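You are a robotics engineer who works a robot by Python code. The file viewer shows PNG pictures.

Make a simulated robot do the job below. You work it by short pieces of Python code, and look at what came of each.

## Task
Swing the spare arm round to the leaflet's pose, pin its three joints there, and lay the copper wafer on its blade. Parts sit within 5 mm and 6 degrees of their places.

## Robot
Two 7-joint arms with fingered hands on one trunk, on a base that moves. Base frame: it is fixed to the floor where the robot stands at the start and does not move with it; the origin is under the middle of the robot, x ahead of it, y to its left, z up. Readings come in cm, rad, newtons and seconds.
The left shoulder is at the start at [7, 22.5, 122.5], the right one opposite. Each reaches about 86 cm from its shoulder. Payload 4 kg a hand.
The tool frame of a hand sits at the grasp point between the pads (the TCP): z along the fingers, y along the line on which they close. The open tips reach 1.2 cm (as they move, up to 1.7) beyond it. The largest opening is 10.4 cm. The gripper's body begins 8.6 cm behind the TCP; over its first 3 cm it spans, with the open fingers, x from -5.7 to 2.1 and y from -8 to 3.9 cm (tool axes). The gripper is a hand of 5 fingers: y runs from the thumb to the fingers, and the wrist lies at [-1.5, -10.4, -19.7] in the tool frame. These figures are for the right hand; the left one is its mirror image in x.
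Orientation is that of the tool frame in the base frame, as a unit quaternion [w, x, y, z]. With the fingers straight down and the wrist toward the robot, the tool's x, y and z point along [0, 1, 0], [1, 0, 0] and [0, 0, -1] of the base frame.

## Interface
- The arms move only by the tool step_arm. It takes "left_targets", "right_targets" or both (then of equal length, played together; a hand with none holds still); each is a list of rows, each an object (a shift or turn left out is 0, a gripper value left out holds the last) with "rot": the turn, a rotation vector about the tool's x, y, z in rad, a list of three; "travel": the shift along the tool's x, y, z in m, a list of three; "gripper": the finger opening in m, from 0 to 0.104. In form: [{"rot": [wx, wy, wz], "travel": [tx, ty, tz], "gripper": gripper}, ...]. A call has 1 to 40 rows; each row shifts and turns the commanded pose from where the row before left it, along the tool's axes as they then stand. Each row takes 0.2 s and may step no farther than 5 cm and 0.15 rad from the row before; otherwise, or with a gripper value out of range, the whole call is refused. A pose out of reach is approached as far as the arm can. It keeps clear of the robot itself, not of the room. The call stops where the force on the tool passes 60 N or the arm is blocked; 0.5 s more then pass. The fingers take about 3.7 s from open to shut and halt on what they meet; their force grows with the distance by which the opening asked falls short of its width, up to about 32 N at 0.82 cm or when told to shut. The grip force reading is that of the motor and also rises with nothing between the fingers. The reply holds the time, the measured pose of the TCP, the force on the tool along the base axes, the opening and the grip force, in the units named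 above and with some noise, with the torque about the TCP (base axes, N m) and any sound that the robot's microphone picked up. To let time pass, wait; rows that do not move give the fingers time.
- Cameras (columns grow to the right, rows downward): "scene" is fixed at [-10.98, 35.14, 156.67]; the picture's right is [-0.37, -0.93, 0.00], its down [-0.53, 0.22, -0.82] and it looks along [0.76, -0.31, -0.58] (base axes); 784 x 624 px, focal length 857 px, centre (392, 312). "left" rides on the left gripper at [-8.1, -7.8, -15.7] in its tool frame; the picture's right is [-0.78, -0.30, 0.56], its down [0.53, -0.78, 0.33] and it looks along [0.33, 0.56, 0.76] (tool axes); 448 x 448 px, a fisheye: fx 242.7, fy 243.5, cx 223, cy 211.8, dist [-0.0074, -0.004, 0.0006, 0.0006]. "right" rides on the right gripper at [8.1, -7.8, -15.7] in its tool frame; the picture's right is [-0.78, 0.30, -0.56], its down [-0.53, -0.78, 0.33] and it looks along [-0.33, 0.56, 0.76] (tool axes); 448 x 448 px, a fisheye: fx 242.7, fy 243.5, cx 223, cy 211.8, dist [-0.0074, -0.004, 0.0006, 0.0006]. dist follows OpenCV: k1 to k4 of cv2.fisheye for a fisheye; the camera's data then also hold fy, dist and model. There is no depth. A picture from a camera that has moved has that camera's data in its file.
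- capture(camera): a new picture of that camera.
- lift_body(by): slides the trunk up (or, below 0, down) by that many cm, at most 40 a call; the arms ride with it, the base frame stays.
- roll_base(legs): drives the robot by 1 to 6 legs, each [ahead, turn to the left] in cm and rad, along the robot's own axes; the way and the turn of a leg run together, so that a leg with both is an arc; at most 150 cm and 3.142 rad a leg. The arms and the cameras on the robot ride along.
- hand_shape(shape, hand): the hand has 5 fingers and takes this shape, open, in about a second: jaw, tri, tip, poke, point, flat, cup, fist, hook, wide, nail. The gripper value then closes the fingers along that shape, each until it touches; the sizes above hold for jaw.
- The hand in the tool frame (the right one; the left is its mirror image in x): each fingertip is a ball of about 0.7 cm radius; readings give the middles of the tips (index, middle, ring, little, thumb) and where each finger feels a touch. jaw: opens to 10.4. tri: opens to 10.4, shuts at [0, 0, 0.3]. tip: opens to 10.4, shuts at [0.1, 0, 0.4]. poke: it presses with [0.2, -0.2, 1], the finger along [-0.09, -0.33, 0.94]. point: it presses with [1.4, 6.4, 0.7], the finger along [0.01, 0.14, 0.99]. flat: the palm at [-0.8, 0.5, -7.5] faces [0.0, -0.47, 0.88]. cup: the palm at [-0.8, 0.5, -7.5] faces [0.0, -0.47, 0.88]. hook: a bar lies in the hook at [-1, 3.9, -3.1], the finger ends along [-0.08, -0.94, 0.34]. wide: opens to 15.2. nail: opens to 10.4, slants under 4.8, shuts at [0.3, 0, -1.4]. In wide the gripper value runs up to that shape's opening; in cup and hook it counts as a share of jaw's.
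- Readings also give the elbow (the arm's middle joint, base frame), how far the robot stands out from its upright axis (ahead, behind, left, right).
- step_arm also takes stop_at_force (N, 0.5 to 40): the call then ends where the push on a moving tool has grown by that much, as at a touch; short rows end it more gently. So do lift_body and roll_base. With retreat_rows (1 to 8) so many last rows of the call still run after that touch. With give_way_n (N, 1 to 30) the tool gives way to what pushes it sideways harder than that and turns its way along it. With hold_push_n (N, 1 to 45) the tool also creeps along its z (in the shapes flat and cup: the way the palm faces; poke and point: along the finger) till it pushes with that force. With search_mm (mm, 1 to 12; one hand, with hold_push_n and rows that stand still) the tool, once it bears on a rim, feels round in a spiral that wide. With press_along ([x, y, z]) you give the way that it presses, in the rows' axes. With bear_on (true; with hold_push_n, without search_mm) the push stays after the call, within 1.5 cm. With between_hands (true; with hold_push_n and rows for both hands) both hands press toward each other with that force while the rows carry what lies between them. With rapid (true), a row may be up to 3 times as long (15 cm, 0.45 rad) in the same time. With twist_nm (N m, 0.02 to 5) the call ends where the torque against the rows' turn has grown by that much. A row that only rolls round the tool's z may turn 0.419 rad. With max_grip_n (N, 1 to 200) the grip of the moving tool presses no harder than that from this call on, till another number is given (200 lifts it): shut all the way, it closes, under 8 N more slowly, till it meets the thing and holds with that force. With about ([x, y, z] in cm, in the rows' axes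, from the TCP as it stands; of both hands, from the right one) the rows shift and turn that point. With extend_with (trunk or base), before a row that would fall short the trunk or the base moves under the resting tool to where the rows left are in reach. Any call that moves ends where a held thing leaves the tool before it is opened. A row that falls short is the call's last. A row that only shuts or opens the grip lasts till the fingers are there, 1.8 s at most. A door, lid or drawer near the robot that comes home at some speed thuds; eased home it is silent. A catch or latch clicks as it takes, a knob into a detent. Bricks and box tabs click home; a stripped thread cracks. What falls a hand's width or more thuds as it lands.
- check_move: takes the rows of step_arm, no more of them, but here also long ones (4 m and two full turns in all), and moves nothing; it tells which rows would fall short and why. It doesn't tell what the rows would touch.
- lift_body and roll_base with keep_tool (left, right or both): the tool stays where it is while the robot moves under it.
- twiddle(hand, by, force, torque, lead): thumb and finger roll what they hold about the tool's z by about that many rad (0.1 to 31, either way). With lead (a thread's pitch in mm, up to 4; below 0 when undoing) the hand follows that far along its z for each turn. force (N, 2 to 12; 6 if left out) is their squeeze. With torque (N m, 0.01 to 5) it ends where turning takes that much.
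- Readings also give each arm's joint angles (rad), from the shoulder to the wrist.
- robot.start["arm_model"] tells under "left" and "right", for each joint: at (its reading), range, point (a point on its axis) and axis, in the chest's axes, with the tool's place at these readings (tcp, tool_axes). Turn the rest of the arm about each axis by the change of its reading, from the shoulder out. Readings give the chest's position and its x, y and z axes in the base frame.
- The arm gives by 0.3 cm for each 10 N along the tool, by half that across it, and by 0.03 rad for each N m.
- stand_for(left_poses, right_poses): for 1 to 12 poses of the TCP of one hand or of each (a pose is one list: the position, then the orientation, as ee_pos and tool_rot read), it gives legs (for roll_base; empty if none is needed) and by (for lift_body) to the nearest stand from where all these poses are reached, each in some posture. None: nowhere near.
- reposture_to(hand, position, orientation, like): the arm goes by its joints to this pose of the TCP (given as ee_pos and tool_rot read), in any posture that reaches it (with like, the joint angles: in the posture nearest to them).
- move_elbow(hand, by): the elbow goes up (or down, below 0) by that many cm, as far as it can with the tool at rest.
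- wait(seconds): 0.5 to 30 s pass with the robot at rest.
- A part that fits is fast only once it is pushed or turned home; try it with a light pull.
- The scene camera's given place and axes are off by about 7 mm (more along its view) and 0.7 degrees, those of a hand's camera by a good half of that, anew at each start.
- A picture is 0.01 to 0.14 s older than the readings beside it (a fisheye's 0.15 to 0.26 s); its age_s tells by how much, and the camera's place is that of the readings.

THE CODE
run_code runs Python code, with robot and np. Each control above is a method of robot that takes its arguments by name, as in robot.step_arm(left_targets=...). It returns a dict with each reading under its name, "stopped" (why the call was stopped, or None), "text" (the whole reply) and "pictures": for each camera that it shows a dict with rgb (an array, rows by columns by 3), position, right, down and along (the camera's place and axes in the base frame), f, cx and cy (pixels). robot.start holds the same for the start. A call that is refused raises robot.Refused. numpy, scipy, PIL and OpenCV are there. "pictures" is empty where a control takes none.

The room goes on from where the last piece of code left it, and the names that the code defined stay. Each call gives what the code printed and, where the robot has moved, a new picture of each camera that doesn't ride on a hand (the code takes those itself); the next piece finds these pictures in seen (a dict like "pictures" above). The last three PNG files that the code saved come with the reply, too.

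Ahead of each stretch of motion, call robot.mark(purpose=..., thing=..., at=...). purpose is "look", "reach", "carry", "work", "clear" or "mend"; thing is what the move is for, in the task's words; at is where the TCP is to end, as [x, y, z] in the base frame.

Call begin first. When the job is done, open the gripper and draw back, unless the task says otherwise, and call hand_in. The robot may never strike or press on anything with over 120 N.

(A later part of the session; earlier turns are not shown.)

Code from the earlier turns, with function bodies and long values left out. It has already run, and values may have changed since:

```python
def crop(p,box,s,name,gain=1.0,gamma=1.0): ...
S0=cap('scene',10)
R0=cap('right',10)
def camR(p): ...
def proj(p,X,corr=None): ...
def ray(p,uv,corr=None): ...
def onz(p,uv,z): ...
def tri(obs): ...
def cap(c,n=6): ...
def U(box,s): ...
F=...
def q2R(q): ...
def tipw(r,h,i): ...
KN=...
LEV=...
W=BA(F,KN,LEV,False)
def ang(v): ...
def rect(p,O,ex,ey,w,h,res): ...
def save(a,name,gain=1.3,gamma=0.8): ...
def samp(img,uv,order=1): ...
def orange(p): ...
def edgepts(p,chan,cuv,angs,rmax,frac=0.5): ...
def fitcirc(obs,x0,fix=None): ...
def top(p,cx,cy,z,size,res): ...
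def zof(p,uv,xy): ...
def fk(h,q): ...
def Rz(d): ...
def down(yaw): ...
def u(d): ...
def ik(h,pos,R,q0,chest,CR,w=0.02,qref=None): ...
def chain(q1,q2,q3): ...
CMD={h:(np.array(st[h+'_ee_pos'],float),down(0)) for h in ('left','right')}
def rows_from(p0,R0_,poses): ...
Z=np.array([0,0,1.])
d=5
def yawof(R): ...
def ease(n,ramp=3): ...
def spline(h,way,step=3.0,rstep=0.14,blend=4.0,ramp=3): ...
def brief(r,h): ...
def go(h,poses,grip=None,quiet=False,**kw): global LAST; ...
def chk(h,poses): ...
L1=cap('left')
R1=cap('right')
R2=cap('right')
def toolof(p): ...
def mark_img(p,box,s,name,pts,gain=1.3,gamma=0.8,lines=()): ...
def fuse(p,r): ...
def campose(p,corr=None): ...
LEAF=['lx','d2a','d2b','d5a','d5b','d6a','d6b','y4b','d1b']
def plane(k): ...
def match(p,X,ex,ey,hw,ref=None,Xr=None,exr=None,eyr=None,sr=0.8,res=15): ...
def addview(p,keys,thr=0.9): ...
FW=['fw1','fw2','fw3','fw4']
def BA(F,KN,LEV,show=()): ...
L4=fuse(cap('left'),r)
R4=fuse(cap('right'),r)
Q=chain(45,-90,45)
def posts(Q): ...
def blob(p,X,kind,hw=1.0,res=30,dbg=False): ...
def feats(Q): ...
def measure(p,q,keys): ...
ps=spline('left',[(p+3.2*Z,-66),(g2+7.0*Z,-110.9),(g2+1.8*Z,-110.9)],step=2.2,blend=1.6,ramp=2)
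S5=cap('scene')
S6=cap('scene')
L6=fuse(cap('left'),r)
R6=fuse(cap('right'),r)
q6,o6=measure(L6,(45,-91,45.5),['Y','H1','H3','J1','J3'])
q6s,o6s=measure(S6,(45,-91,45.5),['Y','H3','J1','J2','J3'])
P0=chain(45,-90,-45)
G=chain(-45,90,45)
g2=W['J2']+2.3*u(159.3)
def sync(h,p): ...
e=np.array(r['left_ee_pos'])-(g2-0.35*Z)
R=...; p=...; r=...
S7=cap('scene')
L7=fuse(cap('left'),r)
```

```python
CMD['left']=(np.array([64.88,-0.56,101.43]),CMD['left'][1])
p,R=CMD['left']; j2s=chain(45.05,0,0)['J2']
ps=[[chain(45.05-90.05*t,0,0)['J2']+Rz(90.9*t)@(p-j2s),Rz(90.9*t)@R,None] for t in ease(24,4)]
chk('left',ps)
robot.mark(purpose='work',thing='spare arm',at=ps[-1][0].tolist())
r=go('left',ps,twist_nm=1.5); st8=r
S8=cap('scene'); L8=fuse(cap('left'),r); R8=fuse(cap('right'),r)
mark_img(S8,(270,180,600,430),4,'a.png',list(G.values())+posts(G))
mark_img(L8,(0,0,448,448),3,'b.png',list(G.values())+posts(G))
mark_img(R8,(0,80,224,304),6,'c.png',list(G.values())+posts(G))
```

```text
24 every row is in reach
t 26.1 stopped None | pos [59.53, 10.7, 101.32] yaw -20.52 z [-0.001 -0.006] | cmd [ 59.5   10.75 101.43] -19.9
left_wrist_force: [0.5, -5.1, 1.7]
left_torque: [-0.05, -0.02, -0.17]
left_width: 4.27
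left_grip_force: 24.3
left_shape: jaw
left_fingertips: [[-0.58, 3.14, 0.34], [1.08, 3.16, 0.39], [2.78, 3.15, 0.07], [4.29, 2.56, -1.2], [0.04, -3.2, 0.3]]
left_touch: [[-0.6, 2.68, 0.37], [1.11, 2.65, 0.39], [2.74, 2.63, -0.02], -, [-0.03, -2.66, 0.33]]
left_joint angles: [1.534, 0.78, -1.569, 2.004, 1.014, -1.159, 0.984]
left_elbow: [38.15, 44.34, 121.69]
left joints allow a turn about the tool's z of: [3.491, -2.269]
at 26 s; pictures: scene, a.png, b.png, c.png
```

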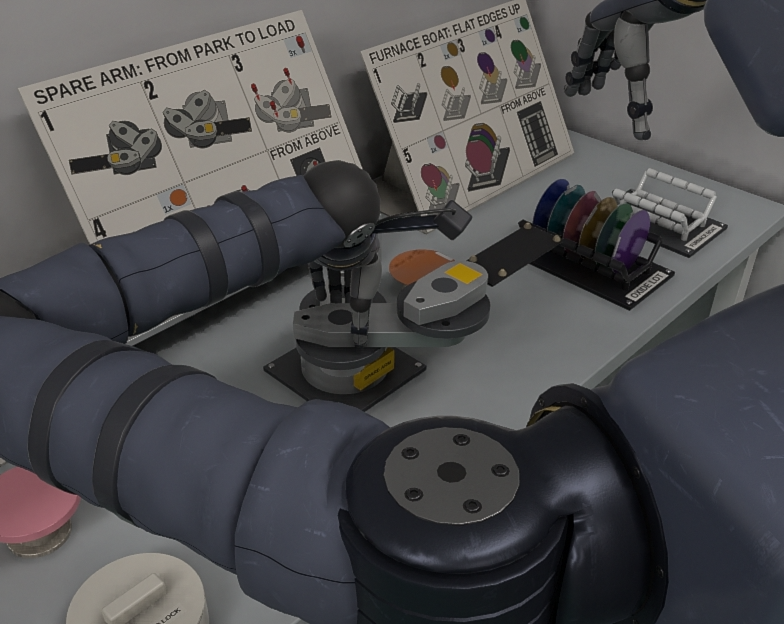

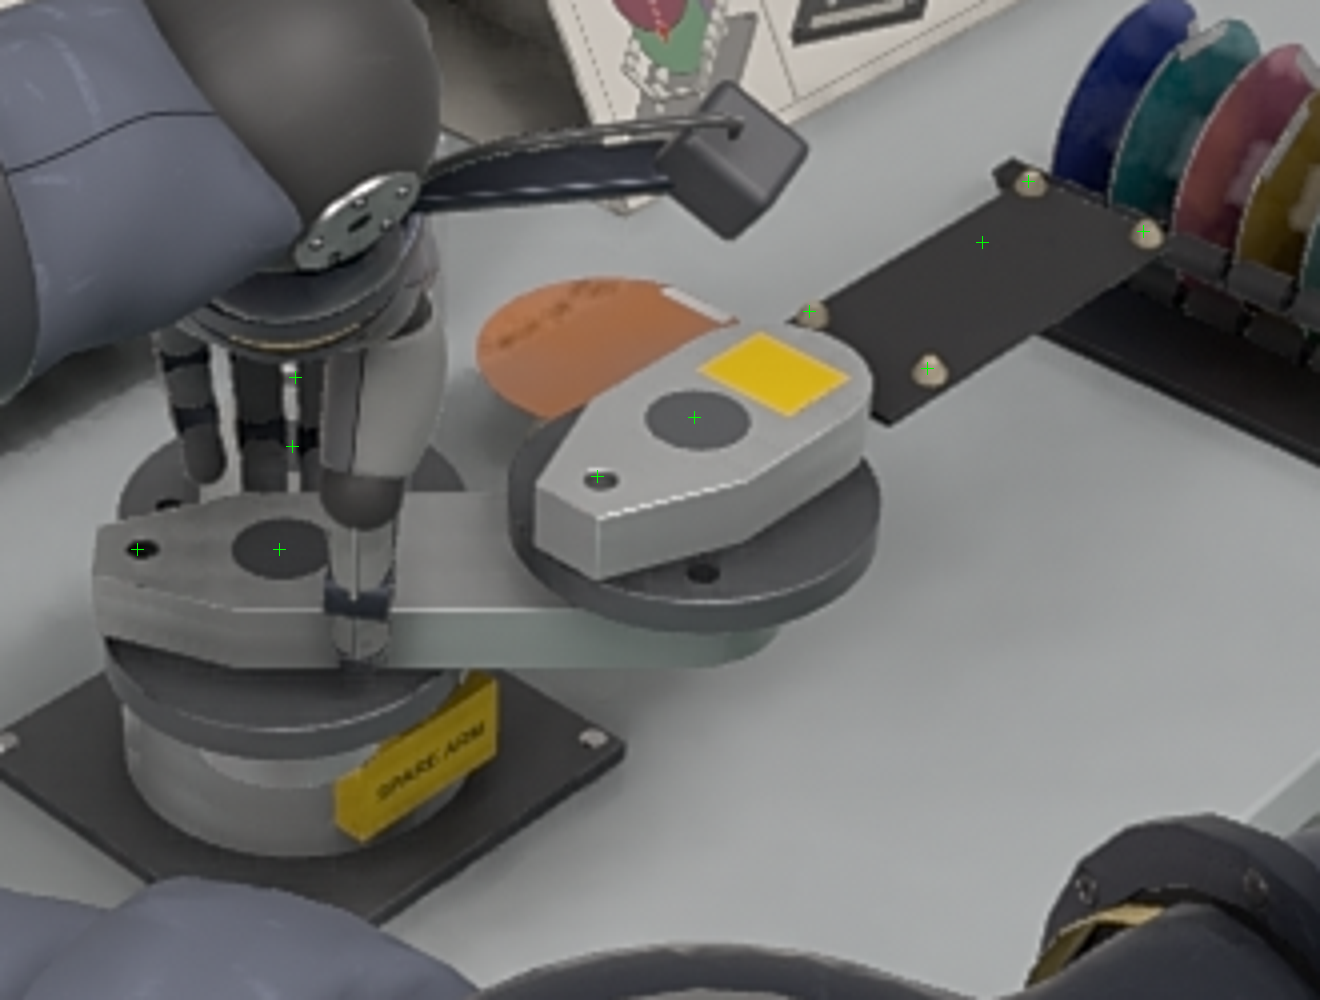

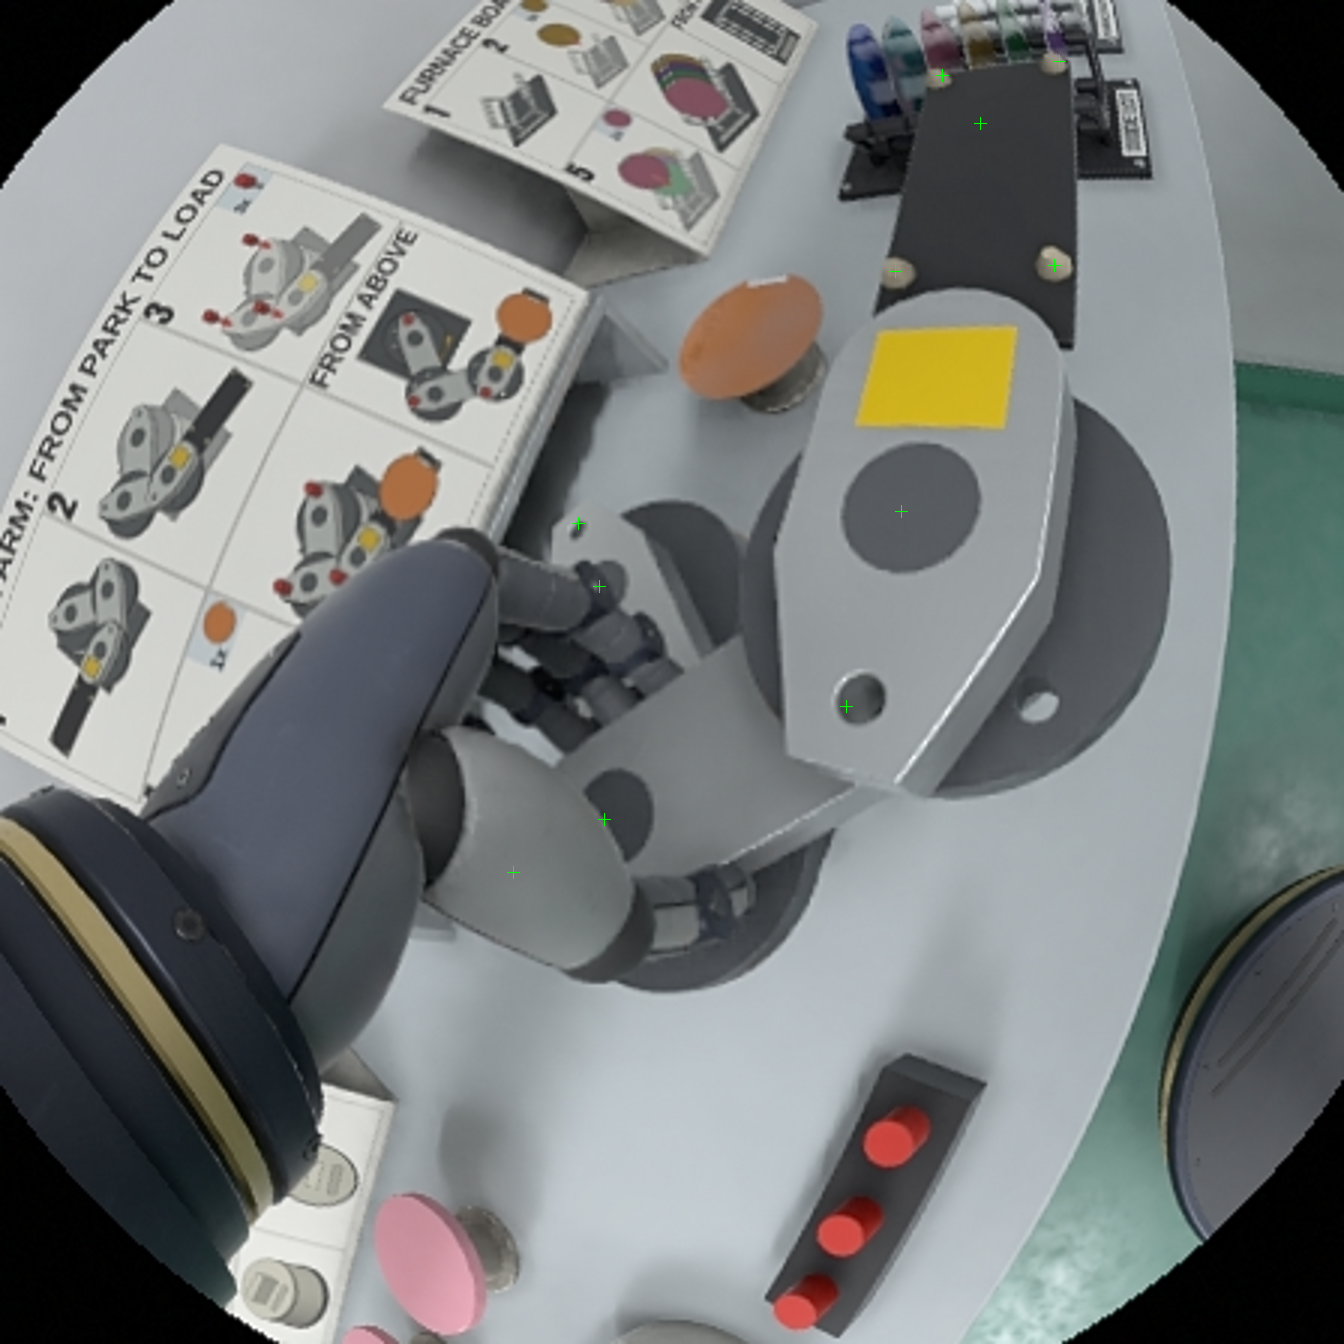

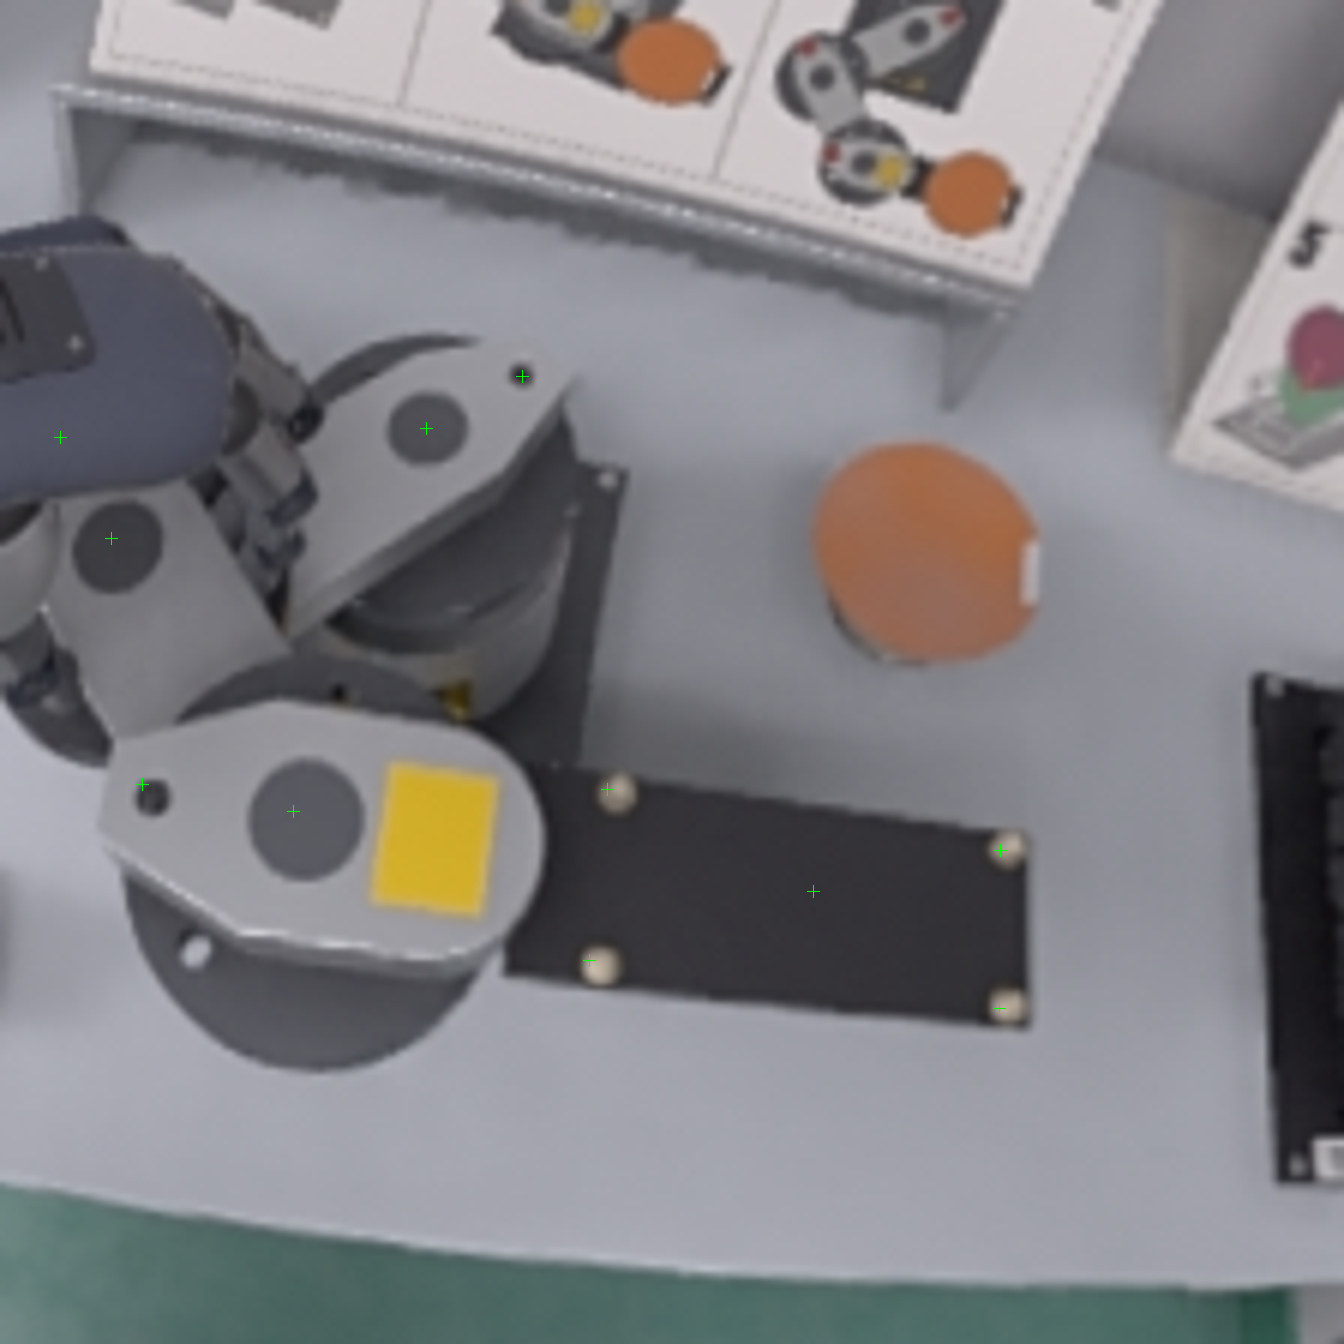

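```python
addview(L8,LEAF+FW+['o1','o2'],0.9); addview(R8,['J1','o1','o2','d6a','d6b','lx','d5a']+FW,0.85)
BA(F,KN,LEV,['J1','J2','J3','pinA','pinC','g1'])
print('park'); measure(S0,(45,-90,-45),['p0','p1','p2','p3','Y','J1','J2','J3'])
print('now'); measure(S8,(-45,90,45),['p0','p1','p2','p3','Y','J3'])
measure(S8,(-45,90,45),['H2','H3','Y','J3'])
measure(R8,(-45,90,45),['p0','p1','p2','p3','Y','J3','H3','H1','J1']); measure(L8,(-45,90,45),['p0','p1','Y','J3','H3']);
```

```text
left [('lx', (0.8, 2.1)), ('d2a', (0.9, 2.1)), ('d2b', (1.0, 1.9)), ('d5a', (0.9, 1.7)), ('d6a', (0.7, 2.1)), ('d6b', (0.6, 2.0)), ('d1b', (1.0, 1.8)), ('fw3', (0.2, 2.0)), ('o2', (-0.8, 1.0))]
right [('J1', (0.3, 0.1)), ('d6a', (0.2, 0.2)), ('d6b', (0.2, 0.2)), ('lx', (0.1, 0.3)), ('d5a', (0.4, 0.3)), ('fw1', (-0.1, 0.2)), ('fw2', (-0.2, 0.1)), ('fw3', (-0.0, 0.2)), ('fw4', (-0.2, 0.0))]
scene [ 0.274   0.3338  0.2538 -0.0122 -0.0056 -0.0165] [0.13  0.113 0.142 0.001 0.001 0.001]
left [ 0.1323 -0.4697 -0.3477  0.0008 -0.003   0.0055] [0.052 0.05  0.073 0.001 0.001 0.001]
right [-0.2008 -0.0959  0.2711 -0.0003 -0.0021  0.0025] [0.081 0.066 0.085 0.002 0.002 0.002]
J1 [70.58  9.01 97.62] [0.07 0.05 0.1 ]
J2 [ 66.89  -1.31 101.79] [0.07 0.05 0.1 ]
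J3 [ 56.52   2.42 106.01] [0.05 0.04 0.09]
pinA [48.8  16.91 91.01] [0.06 0.05 0.13]
pinC [44.99 25.02 91.01] [0.06 0.05 0.12]
g1 [69.42 48.06 85.54] [0.14 0.1  0.17]
rms 0.66
park
  p0 [ 55.31   9.98 105.07] [0.05 0.01] 1.19
  p1 [ 51.43   8.21 105.07] [-0.07  0.  ] 1.07
  p2 [ 50.91  19.24 105.07] [-0.01  0.01] 1.14
  p3 [ 47.08  17.49 105.07] [-0.08  0.02] 1.07
  Y [ 55.17   5.24 106.01] [-0.02  0.03] 3.2
  J1 [70.59  9.02 97.61] [-0.01  0.02] 2.78
  J2 [ 66.82  -1.3  101.81] [-0.03  0.04] 2.78
  J3 [ 56.49   2.44 106.01] [-0.02  0.04] 2.8
scene q [ 44.85 -89.91 -44.88] rms 0.026
now
  p0 [ 57.57  -5.18 105.07] [-0.19 -0.02] 1.14
  p1 [ 61.39  -3.4  105.07] [-0.13  0.  ] 1.14
  p2 [ 61.89 -14.44 105.07] [-0.22 -0.01] 1.15
  p3 [ 65.73 -12.71 105.07] [-0.14 -0.04] 1.21
  Y [ 57.66  -0.45 106.01] [-0.16 -0.04] 3.21
  J3 [ 56.35   2.37 106.01] [-0.16 -0.04] 2.79
scene q [-44.62  88.87  45.69] rms 0.021
  H2 [ 61.47  16.19 101.81] [-0.08 -0.13] 0.84
  H3 [ 54.65   5.82 106.01] [-0.25 -0.02] 0.84
  Y [ 57.66  -0.45 106.01] [-0.16 -0.04] 3.21
  J3 [ 56.35   2.37 106.01] [-0.16 -0.04] 2.79
scene q [-44.44  88.61  46.45] rms 0.033
  p0 [ 57.74  -5.41 105.07] [-0.03 -0.24] 0.85
  p1 [ 61.58  -3.62 105.07] [ 0.06 -0.22] 0.92
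  p2 [ 62.27 -14.63 105.07] [ 0.17 -0.2 ] 0.92
  p3 [ 66.07 -12.81 105.07] [ 0.21 -0.14] 0.97
  Y [ 57.85  -0.69 106.01] [ 0.02 -0.28] 3.2
  J3 [ 56.5    2.1  106.01] [-0.01 -0.3 ] 2.77
  H3 [ 54.78   5.49 106.01] [-0.12 -0.35] 0.86
  H1 [74.16  7.81 97.61] [-0.02  0.11] 0.81
  J1 [70.59  9.02 97.61] [-0.01  0.02] 2.73
right q [-43.48  88.72  45.59] rms 0.03
  p0 [ 57.85  -5.51 105.07] [ 0.08 -0.35] 1.0
  p1 [ 61.6   -3.66 105.07] [ 0.08 -0.26] 1.05
  Y [ 57.9   -0.75 106.01] [ 0.07 -0.35] 3.26
  J3 [ 56.54   2.04 106.01] [ 0.02 -0.36] 2.82
  H3 [ 54.81   5.48 106.01] [-0.09 -0.36] 0.92
left q [-43.25  88.81  45.32] rms 0.019
at 26 s; pictures: none, as the robot has not moved
```

```python
S9=cap('scene',10); R9=cap('right',10); L9=cap('left',10)
for p in (R9,L9): t,R=toolof(p); print(t.round(2),round(yawof(R),2),R[:2,2].round(4))
for k in ('s2','s3','o1','o2'):
    uv,sc_,Y=match(S9,W[k],*plane(k)); print(k,(uv-proj(S0,W[k])[0]).round(2),round(float(sc_),3))
for n,p in (('R1',R1),('R2',R2),('R4',R4),('R6',R6),('R8',R8),('R9',R9)):
    o=[]
    for k in ('J1','d6a','fw2','o2'):
        uv,sc_,Y=match(p,W[k],*plane(k)); o.append((k,None if uv is None else uv.round(2).tolist(),round(float(sc_),2)))
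    print(n,p['position'].round(2),p.get('n',np.zeros(6)).round(3),o)
print(L8['n'])
for n,p in (('L7',L7),('L8',L8),('L9',L9)):
    Qn=chain(45,-90.8,45.4) if p is L7 else chain(-44,89,45)
    print(n,[proj(p,blob(p,*feats(Qn)[k])[0])[0].round(2) for k in ('J3','Y')])
d=S9['rgb']-S0['rgb']*S9['rgb'][150:250,600:700].mean()/S0['rgb'][150:250,600:700].mean()
crop({'rgb':128+3*d},(250,220,510,440),5,'a.png')
print(st8['text'])
```

```text
[ 56.94 -14.75 122.92] 0.02 [-0.0003  0.0005]
[ 59.47  10.6  101.56] -20.34 [ 0.001  -0.0017]
Traceback (most recent call last):
  File "code24", line 5, in <module>
    uv,sc_,Y=match(S9,W[k],*plane(k)); print(k,(uv-proj(S0,W[k])[0]).round(2),round(float(sc_),3))
                                                ~~^~~~~~~~~~~~~~~~~
TypeError: unsupported operand type(s) for -: 'NoneType' and 'float'
at 26 s; pictures: none, as the robot has not moved
```

```python
for k in ('s1','s3','o2'):
    uv,sc_,Y=match(S9,W[k],*plane(k))
    if uv is not None: print(k,(uv-proj(S0,W[k])[0]).round(2),round(float(sc_),3))
for n,p in (('R1',R1),('R2',R2),('R4',R4),('R6',R6),('R8',R8),('R9',R9)):
    o=[]
    for k in ('J1','d6a','fw2','o2'):
        uv,sc_,Y=match(p,W[k],*plane(k)); o.append((k,None if uv is None else uv.round(2).tolist(),round(float(sc_),2)))
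    print(n,p['position'].round(2),p.get('n',np.zeros(6)).round(3),o)
print(L8['n'])
for n,p in (('L7',L7),('L8',L8),('L9',L9)):
    Qn=chain(45,-90.8,45.4) if p is L7 else chain(-44,89,45)
    print(n,[proj(p,blob(p,*feats(Qn)[k])[0])[0].round(2) for k in ('J3','Y')])
d=S9['rgb']-S0['rgb']*S9['rgb'][150:250,600:700].mean()/S0['rgb'][150:250,600:700].mean()
crop({'rgb':128+3*d},(250,220,510,440),5,'a.png')
print(st8['text'])
```

```text
s1 [-0.59 -0.31] 0.809
s3 [ 0.   -0.09] 0.976
o2 [ 0.04 -0.03] 0.983
R1 [ 49.12  -6.48 138.74] [-0.056 -0.18   0.376 -0.001 -0.001 -0.   ] [('J1', [70.1, 151.65], 0.99), ('d6a', [152.56, 84.62], 0.98), ('fw2', [323.34, 129.19], 0.95), ('o2', [216.51, 274.53], 0.93)]
R2 [ 49.07  -6.46 138.66] [ 0.011  0.045 -0.088  0.001  0.     0.   ] [('J1', [71.19, 151.18], 0.44), ('d6a', [152.78, 85.25], 0.98), ('fw2', [322.26, 129.38], 0.94), ('o2', [216.3, 273.81], 0.93)]
R4 [ 49.07  -6.52 138.69] [-0.003  0.04  -0.022  0.    -0.    -0.   ] [('J1', [70.82, 151.24], 0.99), ('d6a', [152.65, 84.94], 0.98), ('fw2', [322.33, 129.18], 0.95), ('o2', [216.38, 273.52], 0.84)]
R6 [ 48.98  -6.53 138.69] [0. 0. 0. 0. 0. 0.] [('J1', [70.07, 151.36], 0.76), ('d6a', [152.68, 84.99], 0.98), ('fw2', [322.33, 129.24], 0.95), ('o2', [216.38, 273.66], 0.84)]
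R8 [ 49.03  -6.64 138.67] [-0.01   0.001 -0.051  0.     0.     0.   ] [('J1', [70.71, 151.02], 0.99), ('d6a', [152.51, 84.92], 0.98), ('fw2', [322.14, 129.1], 0.95), ('o2', [216.18, 273.34], 0.84)]
R9 [ 49.14  -6.66 138.63] [0. 0. 0. 0. 0. 0.] [('J1', [70.71, 151.03], 0.99), ('d6a', [152.55, 84.89], 0.98), ('fw2', [322.14, 129.09], 0.95), ('o2', [216.18, 273.33], 0.82)]
[-0.01884844 -0.08399586 -0.16134667  0.0028729  -0.00091336  0.0014526 ]
L7 [array([302.25, 170.38]), array([312.67, 126.42])]
L8 [array([302.66, 167.79]), array([311.96, 124.56])]
L9 [array([302.68, 167.78]), array([311.97, 124.56])]
time: 26.1
left_ee_pos: [59.53, 10.7, 101.32]
left_tool_rot: [0.002, 0.822, 0.57, -0.002]
left_wrist_force: [0.5, -5.1, 1.7]
left_torque: [-0.05, -0.02, -0.17]
left_width: 4.27
left_grip_force: 24.3
left_shape: jaw
left_fingertips: [[-0.58, 3.14, 0.34], [1.08, 3.16, 0.39], [2.78, 3.15, 0.07], [4.29, 2.56, -1.2], [0.04, -3.2, 0.3]]
left_touch: [[-0.6, 2.68, 0.37], [1.11, 2.65, 0.39], [2.74, 2.63, -0.02], -, [-0.03, -2.66, 0.33]]
left_joint angles: [1.534, 0.78, -1.569, 2.004, 1.014, -1.159, 0.984]
left_elbow: [38.15, 44.34, 121.69]
right_ee_pos: [56.73, -14.74, 123.02]
right_tool_rot: [0.001, 0.707, 0.707, 0.0]
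right_wrist_force: [0.9, -0.1, 0.1]
right_torque: [0.02, 0.01, -0.02]
right_width: 10.37
right_grip_force: 0.1
right_shape: jaw
right_fingertips: [[0.63, 5.81, 0.3], [-1.1, 5.89, 0.43], [-2.81, 5.91, 0.02], [-4.26, 5.68, -1.93], [-0.08, -6.01, 0.25]]
right_joint angles: [1.613, 0.635, -0.93, 1.941, -1.951, 1.951, -2.068]
right_elbow: [40.44, -40.83, 125.19]
left joints allow a turn about the tool's z of: [3.491, -2.269]
trunk travel left (down, up): [-72.0, 22.0]
robot x, y, heading: [5.91, 0.09, -0.002]
stands out: [60.4, 27.0, 50.5, 48.6]
chest position: [6.03, -0.03, 122.36]
chest axes: [[1.0, 0.0, -0.0001], [0.0, 1.0, 0.0009], [0.0001, -0.0009, 1.0]]
at 26 s; pictures: a.png
```

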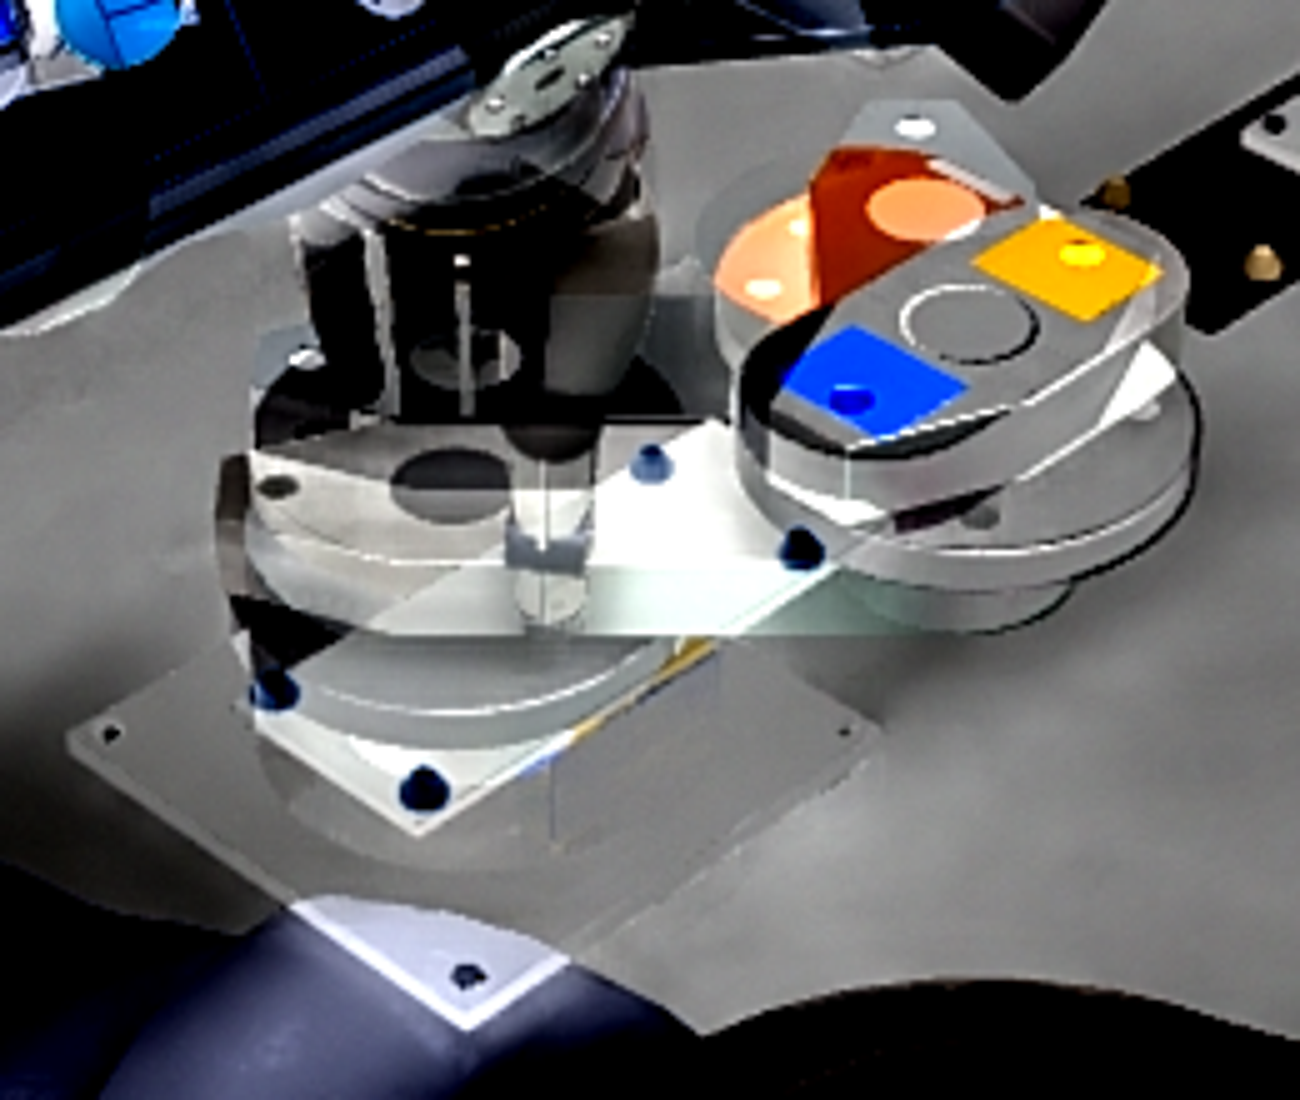

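```python
r=robot.wait(seconds=0.5); brief(r,'left'); st9=r
S9=cap('scene'); L9=fuse(cap('left'),r); R9=fuse(cap('right'),r)
for k in F: F[k]=[o for o in F[k] if not any(o[0] is x for x in (L1,R1,L8,R8))]
addview(L9,LEAF+FW+['o1','o2'],0.9); addview(R9,['J1','o1','o2','d6a','d6b','lx','d5a']+FW,0.85)
BA(F,KN,LEV,['J1','J2','J3','pinA','pinC','g1'])
measure(S9,(-45,90,45),['p0','p1','p2','p3','Y','J3'])
measure(R9,(-45,90,45),['p0','p1','p2','p3','Y','J3','H3','H1','J1']); measure(L9,(-45,90,45),['p0','p1','Y','J3','H3']);
```

```text
t 26.6 stopped None | pos [59.53, 10.71, 101.33] yaw -20.52 z [ 0.002 -0.003] | cmd [ 59.5   10.75 101.43] -19.9
left_wrist_force: [0.2, -4.9, 1.3]
left_mean force: [-0.18, -5.04, 1.01]
left_torque: [-0.04, -0.06, -0.15]
left_width: 4.27
left_grip_force: 23.6
left_shape: jaw
left_fingertips: [[-0.58, 3.14, 0.34], [1.08, 3.16, 0.39], [2.78, 3.15, 0.07], [4.29, 2.56, -1.2], [0.04, -3.2, 0.3]]
left_touch: [[-0.57, 2.7, 0.34], [1.11, 2.74, 0.44], [2.65, 2.64, -0.03], -, [-0.03, -2.76, 0.29]]
left_joint angles: [1.534, 0.78, -1.569, 2.004, 1.014, -1.159, 0.984]
left_elbow: [38.15, 44.34, 121.69]
left [('lx', (0.7, -0.5)), ('d2a', (0.3, -0.5)), ('d2b', (0.3, -0.5)), ('d5a', (0.6, -0.5)), ('d6a', (0.8, -0.5)), ('d6b', (0.7, -0.3)), ('d1b', (0.3, -0.6)), ('fw1', (0.9, -0.2)), ('fw3', (0.8, -0.2)), ('o1', (0.8, -0.1)), ('o2', (0.4, 0.3))]
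right [('J1', (0.1, 0.2)), ('d6a', (0.0, 0.3)), ('d6b', (0.1, 0.2)), ('lx', (0.0, 0.3)), ('d5a', (0.1, 0.2)), ('fw1', (-0.1, 0.2)), ('fw2', (-0.1, 0.2)), ('fw3', (-0.2, 0.2)), ('fw4', (-0.2, 0.1))]
scene [ 0.152   0.332   0.2523 -0.0124 -0.0041 -0.0164] [0.133 0.113 0.154 0.001 0.002 0.001]
left [ 0.0939 -0.406  -0.2982  0.0019 -0.0018  0.0052] [0.053 0.05  0.073 0.001 0.001 0.001]
right [-0.158  -0.0714  0.2474 -0.0011 -0.0016  0.0028] [0.084 0.068 0.085 0.002 0.002 0.002]
J1 [70.61  8.97 97.56] [0.07 0.05 0.1 ]
J2 [ 66.93  -1.36 101.74] [0.07 0.05 0.1 ]
J3 [ 56.55   2.39 105.96] [0.05 0.04 0.09]
pinA [48.83 16.89 90.96] [0.06 0.05 0.13]
pinC [45.03 25.02 90.95] [0.06 0.06 0.12]
g1 [69.48 48.03 85.47] [0.15 0.11 0.17]
rms 0.54
  p0 [ 57.54  -5.17 105.07] [-0.23 -0.  ] 1.14
  p1 [ 61.42  -3.46 105.07] [-0.1  -0.05] 1.09
  p2 [ 61.86 -14.43 105.07] [-0.24  0.  ] 1.16
  p3 [ 65.7  -12.71 105.07] [-0.16 -0.04] 1.21
  Y [ 57.64  -0.44 106.01] [-0.19 -0.03] 3.21
  J3 [ 56.33   2.38 106.01] [-0.18 -0.02] 2.79
scene q [-44.62  88.84  45.65] rms 0.03
  p0 [ 57.54  -5.24 105.07] [-0.23 -0.08] 0.84
  p1 [ 61.35  -3.46 105.07] [-0.17 -0.06] 0.92
  p2 [ 61.94 -14.49 105.07] [-0.17 -0.06] 0.87
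  p3 [ 65.71 -12.77 105.07] [-0.15 -0.1 ] 0.92
  Y [ 57.69  -0.49 106.01] [-0.14 -0.09] 3.2
  J3 [ 56.38   2.32 106.01] [-0.13 -0.08] 2.78
  H3 [ 54.72   5.73 106.01] [-0.18 -0.11] 0.85
  H1 [74.1   7.68 97.61] [-0.07 -0.03] 0.8
  J1 [70.58  8.96 97.61] [-0.02 -0.04] 2.74
right q [-44.34  88.68  45.64] rms 0.034
  p0 [ 57.43  -5.09 105.07] [-0.34  0.07] 0.92
  p1 [ 61.2   -3.33 105.07] [-0.33  0.08] 1.02
  Y [ 57.57  -0.38 106.01] [-0.26  0.03] 3.21
  J3 [ 56.28   2.4  106.01] [-0.24  0.  ] 2.78
  H3 [ 54.64   5.81 106.01] [-0.26 -0.03] 0.9
left q [-44.66  88.24  46.25] rms 0.035
at 27 s; pictures: scene
```

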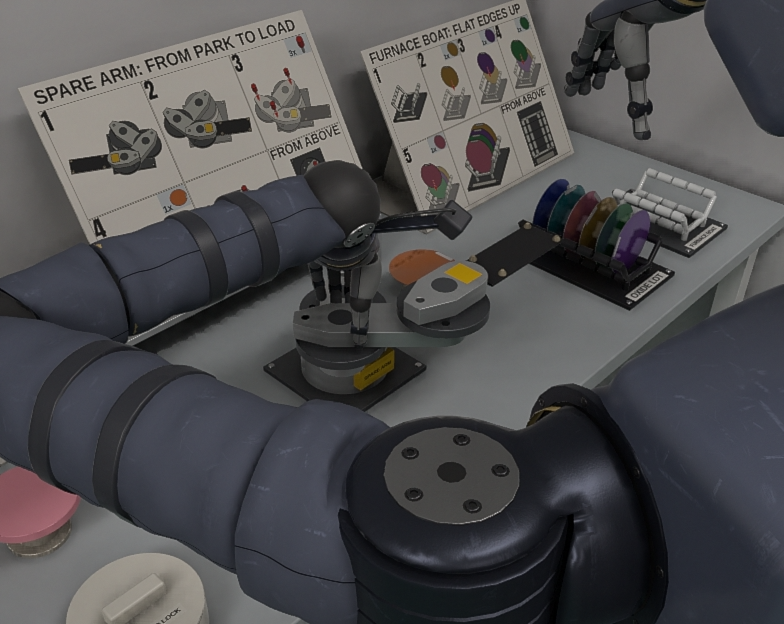

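```python
J1=np.array([70.63,8.98,97.56]); FR=205.1; P0=chain(45,-90,-45); G=chain(-45,90,45)
qp,_=measure(S0,(45,-90,-45),['p0','p1','p2','p3','Y','J1','J2','J3'])
p,R=CMD['left']
tgt=G['J2']+Rz(0.65)@(p-chain(-44.5,0,0)['J2'])
robot.mark(purpose='work',thing='spare arm',at=tgt.tolist())
r=go('left',[[tgt,Rz(0.65)@R,None]]*3); st10=r
S10=cap('scene'); L10=fuse(cap('left'),r); R10=fuse(cap('right'),r)
measure(S10,(-45,90,45),['p0','p1','p2','p3','Y','J3'])
measure(R10,(-45,90,45),['p0','p1','p2','p3','Y','J3','H3','H1','J1']);
```

```text
p0 [ 55.34   9.96 105.02] [0.05 0.01] 1.19
  p1 [ 51.47   8.19 105.02] [-0.06  0.  ] 1.07
  p2 [ 50.95  19.23 105.02] [0.   0.02] 1.13
  p3 [ 47.12  17.49 105.02] [-0.07  0.03] 1.08
  Y [ 55.21   5.21 105.96] [-0.02  0.02] 3.2
  J1 [70.62  8.98 97.56] [-0.01 -0.  ] 2.78
  J2 [ 66.85  -1.35 101.76] [-0.03  0.02] 2.79
  J3 [ 56.53   2.41 105.96] [-0.02  0.03] 2.8
scene q [ 44.87 -89.94 -44.92] rms 0.024
t 27.2 stopped None | pos [59.58, 10.72, 101.32] yaw -19.79 z [ 0.002 -0.003] | cmd [ 59.56  10.83 101.43] -19.25
left_wrist_force: [-1.4, -4.5, 1.6]
left_mean force: [-1.0, -4.53, 1.36]
left_torque: [-0.01, 0.0, -0.17]
left_width: 4.27
left_grip_force: 23.9
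left_shape: jaw
left_fingertips: [[-0.58, 3.14, 0.34], [1.08, 3.16, 0.39], [2.78, 3.15, 0.07], [4.29, 2.56, -1.2], [0.04, -3.2, 0.3]]
left_touch: [[-0.58, 2.67, 0.39], [1.09, 2.7, 0.44], [2.7, 2.65, -0.04], -, [0.0, -2.72, 0.39]]
left_joint angles: [1.532, 0.78, -1.567, 2.005, 1.007, -1.162, 0.997]
left_elbow: [38.15, 44.34, 121.69]
left joints allow a turn about the tool's z of: [3.491, -2.269]
  p0 [ 57.82  -5.23 105.02] [ 0.02 -0.05] 1.12
  p1 [ 61.56  -3.38 105.02] [0.01 0.04] 1.29
  p2 [ 62.26 -14.42 105.02] [0.12 0.03] 1.17
  p3 [ 66.03 -12.66 105.02] [0.14 0.03] 1.2
  Y [ 57.86  -0.46 105.96] [ 0.   -0.04] 3.19
  J3 [ 56.52   2.33 105.96] [-0.02 -0.05] 2.79
scene q [-44.74  89.64  45.65] rms 0.017
  p0 [ 57.76  -5.26 105.02] [-0.04 -0.07] 0.87
  p1 [ 61.6   -3.46 105.02] [ 0.04 -0.03] 0.92
  p2 [ 62.23 -14.55 105.02] [ 0.09 -0.1 ] 0.92
  p3 [ 65.99 -12.75 105.02] [ 0.1  -0.06] 0.93
  Y [ 57.87  -0.52 105.96] [ 0.01 -0.1 ] 3.2
  J3 [ 56.53   2.28 105.96] [-0.01 -0.1 ] 2.78
  H3 [ 54.81   5.68 105.96] [-0.12 -0.15] 0.86
  H1 [74.12  7.62 97.56] [-0.08 -0.07] 0.81
  J1 [70.61  8.92 97.56] [-0.02 -0.06] 2.73
right q [-44.42  89.41  45.46] rms 0.043
at 27 s; pictures: scene
```

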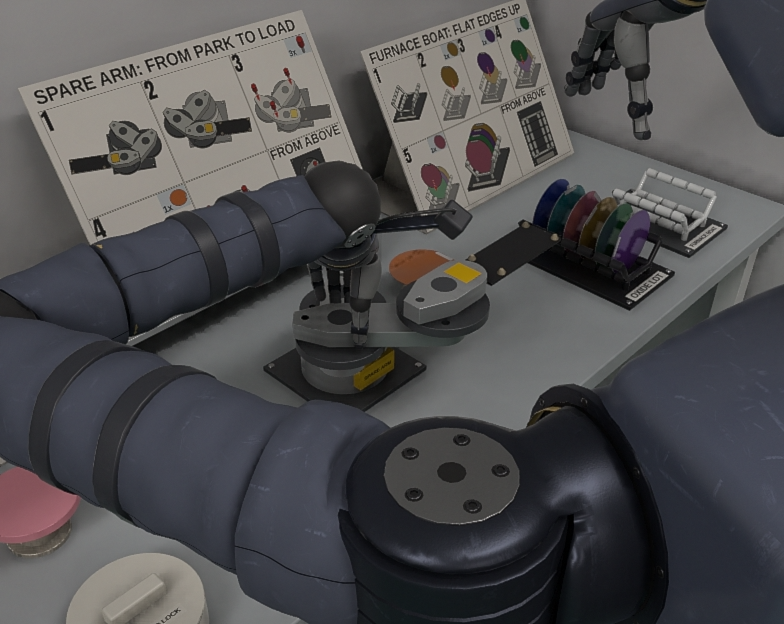

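```python
def spline(h,way,step=3.0,rstep=0.14,blend=4.0,ramp=3):
    p0,R0_=CMD[h]; k=step/np.degrees(rstep)
    y0=yawof(R0_); y0+=360*np.round((way[0][1]-y0)/360)
    V=[np.r_[p0,y0*k]]+[np.r_[w[0],w[1]*k] for w in way]; pts=[V[0]]
    for i in range(1,len(V)-1):
        bl=way[i-1][2] if len(way[i-1])>2 else blend
        a_,b_=V[i-1]-V[i],V[i+1]-V[i]; la_,lb_=np.linalg.norm(a_),np.linalg.norm(b_)
        A=V[i]+a_*min(bl/la_,.5); B=V[i]+b_*min(bl/lb_,.5)
        pts+=[(1-t)**2*A+2*t*(1-t)*V[i]+t*t*B for t in np.linspace(0,1,12)]
    pts=np.array(pts+[V[-1]]); dd=np.diff(pts,axis=0)
    s=np.r_[0,np.cumsum(np.maximum(np.linalg.norm(dd[:,:3],axis=1),np.abs(dd[:,3]))+1e-9)]
    n=1
    while np.diff(np.r_[0,ease(n,ramp)]).max()*s[-1]>step: n+=1
    Q=np.array([np.interp(ease(n,ramp)*s[-1],s,pts[:,j]) for j in range(4)]).T
    return [[q[:3],down(q[3]/k),None] for q in Q]
POFF=np.array([0.25,0.15,0])
yp=-15
gp=W['pinC']-down(yp)@POFF-0.5*Z
p,R=CMD['left']
ps=spline('left',[(p+3.8*Z,-19.5,1.5),(gp+14*Z,yp,6),(gp+2.8*Z,yp)],step=3.0,ramp=2.5)
ps[2][2]=4.6; ps+= [ps[-1]]
chk('left',ps); print(np.array([q[0] for q in ps]).round(1))
robot.mark(purpose='clear',thing='spare arm',at=p.tolist())
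r=go('left',[[p,R,7.2]],quiet=True)
robot.mark(purpose='reach',thing='pin',at=gp.tolist())
r=go('left',ps); st11=r
S11=cap('scene'); L11=fuse(cap('left'),r); R11=fuse(cap('right'),r)
mark_img(L11,(112,112,400,400),5,'a.png',[W[k] for k in ('pinA','pinB','pinC','bk1','bk2')]+[tipw(r,'left',i) for i in range(5)])
mark_img(R11,(0,80,224,304),6,'c.png',list(G.values())+posts(G))
measure(R11,(-45,90,45),['p0','p1','p2','p3','Y','J3','H3','H1','J1','J2']);
```

```text
14 every row is in reach
[[ 59.6  10.8 102.3]
 [ 59.5  10.9 104.3]
 [ 57.6  12.7 105.1]
 [ 55.5  14.7 105. ]
 [ 53.3  16.8 104.9]
 [ 51.1  18.8 104.8]
 [ 49.   20.9 104.7]
 [ 46.9  22.9 104. ]
 [ 45.3  24.3 102. ]
 [ 44.8  24.8  99.1]
 [ 44.8  24.8  96.1]
 [ 44.8  24.8  94.1]
 [ 44.8  24.8  93.3]
 [ 44.8  24.8  93.3]]
t 32.7 stopped None | pos [45.04, 24.87, 93.35] yaw -15.37 z [ 0.003 -0.   ] | cmd [44.82 24.82 93.25] -15.0
left_wrist_force: [0.1, -0.2, 0.0]
left_torque: [0.01, 0.0, 0.01]
left_width: 4.61
left_grip_force: 0.1
left_shape: jaw
left_fingertips: [[-0.57, 3.05, 0.41], [1.19, 3.0, 0.42], [2.81, 3.08, 0.0], [4.27, 3.33, -1.28], [-0.01, -3.14, 0.2]]
left_joint angles: [1.246, 1.422, -1.649, 2.468, 0.658, -0.97, 1.049]
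left_elbow: [19.56, 54.56, 120.27]
left joints allow a turn about the tool's z of: [4.014, -0.349]
  p0 [ 57.75  -5.27 105.02] [-0.04 -0.09] 0.89
  p1 [ 61.61  -3.42 105.02] [0.06 0.  ] 0.87
  p2 [ 62.26 -14.56 105.02] [ 0.12 -0.11] 0.93
  p3 [ 66.   -12.74 105.02] [ 0.11 -0.05] 0.96
  Y [ 57.86  -0.54 105.96] [ 0.   -0.12] 3.2
  J3 [ 56.52   2.25 105.96] [-0.02 -0.13] 2.78
  H3 [ 54.81   5.67 105.96] [-0.12 -0.15] 0.84
  H1 [74.14  7.64 97.56] [-0.06 -0.04] 0.79
  J1 [70.63  8.9  97.56] [ 0.   -0.08] 2.76
  J2 [ 60.27  12.6  101.76] [-0.02 -0.13] 2.76
right q [-44.35  89.33  45.58] rms 0.041
at 33 s; pictures: scene, a.png, c.png
```

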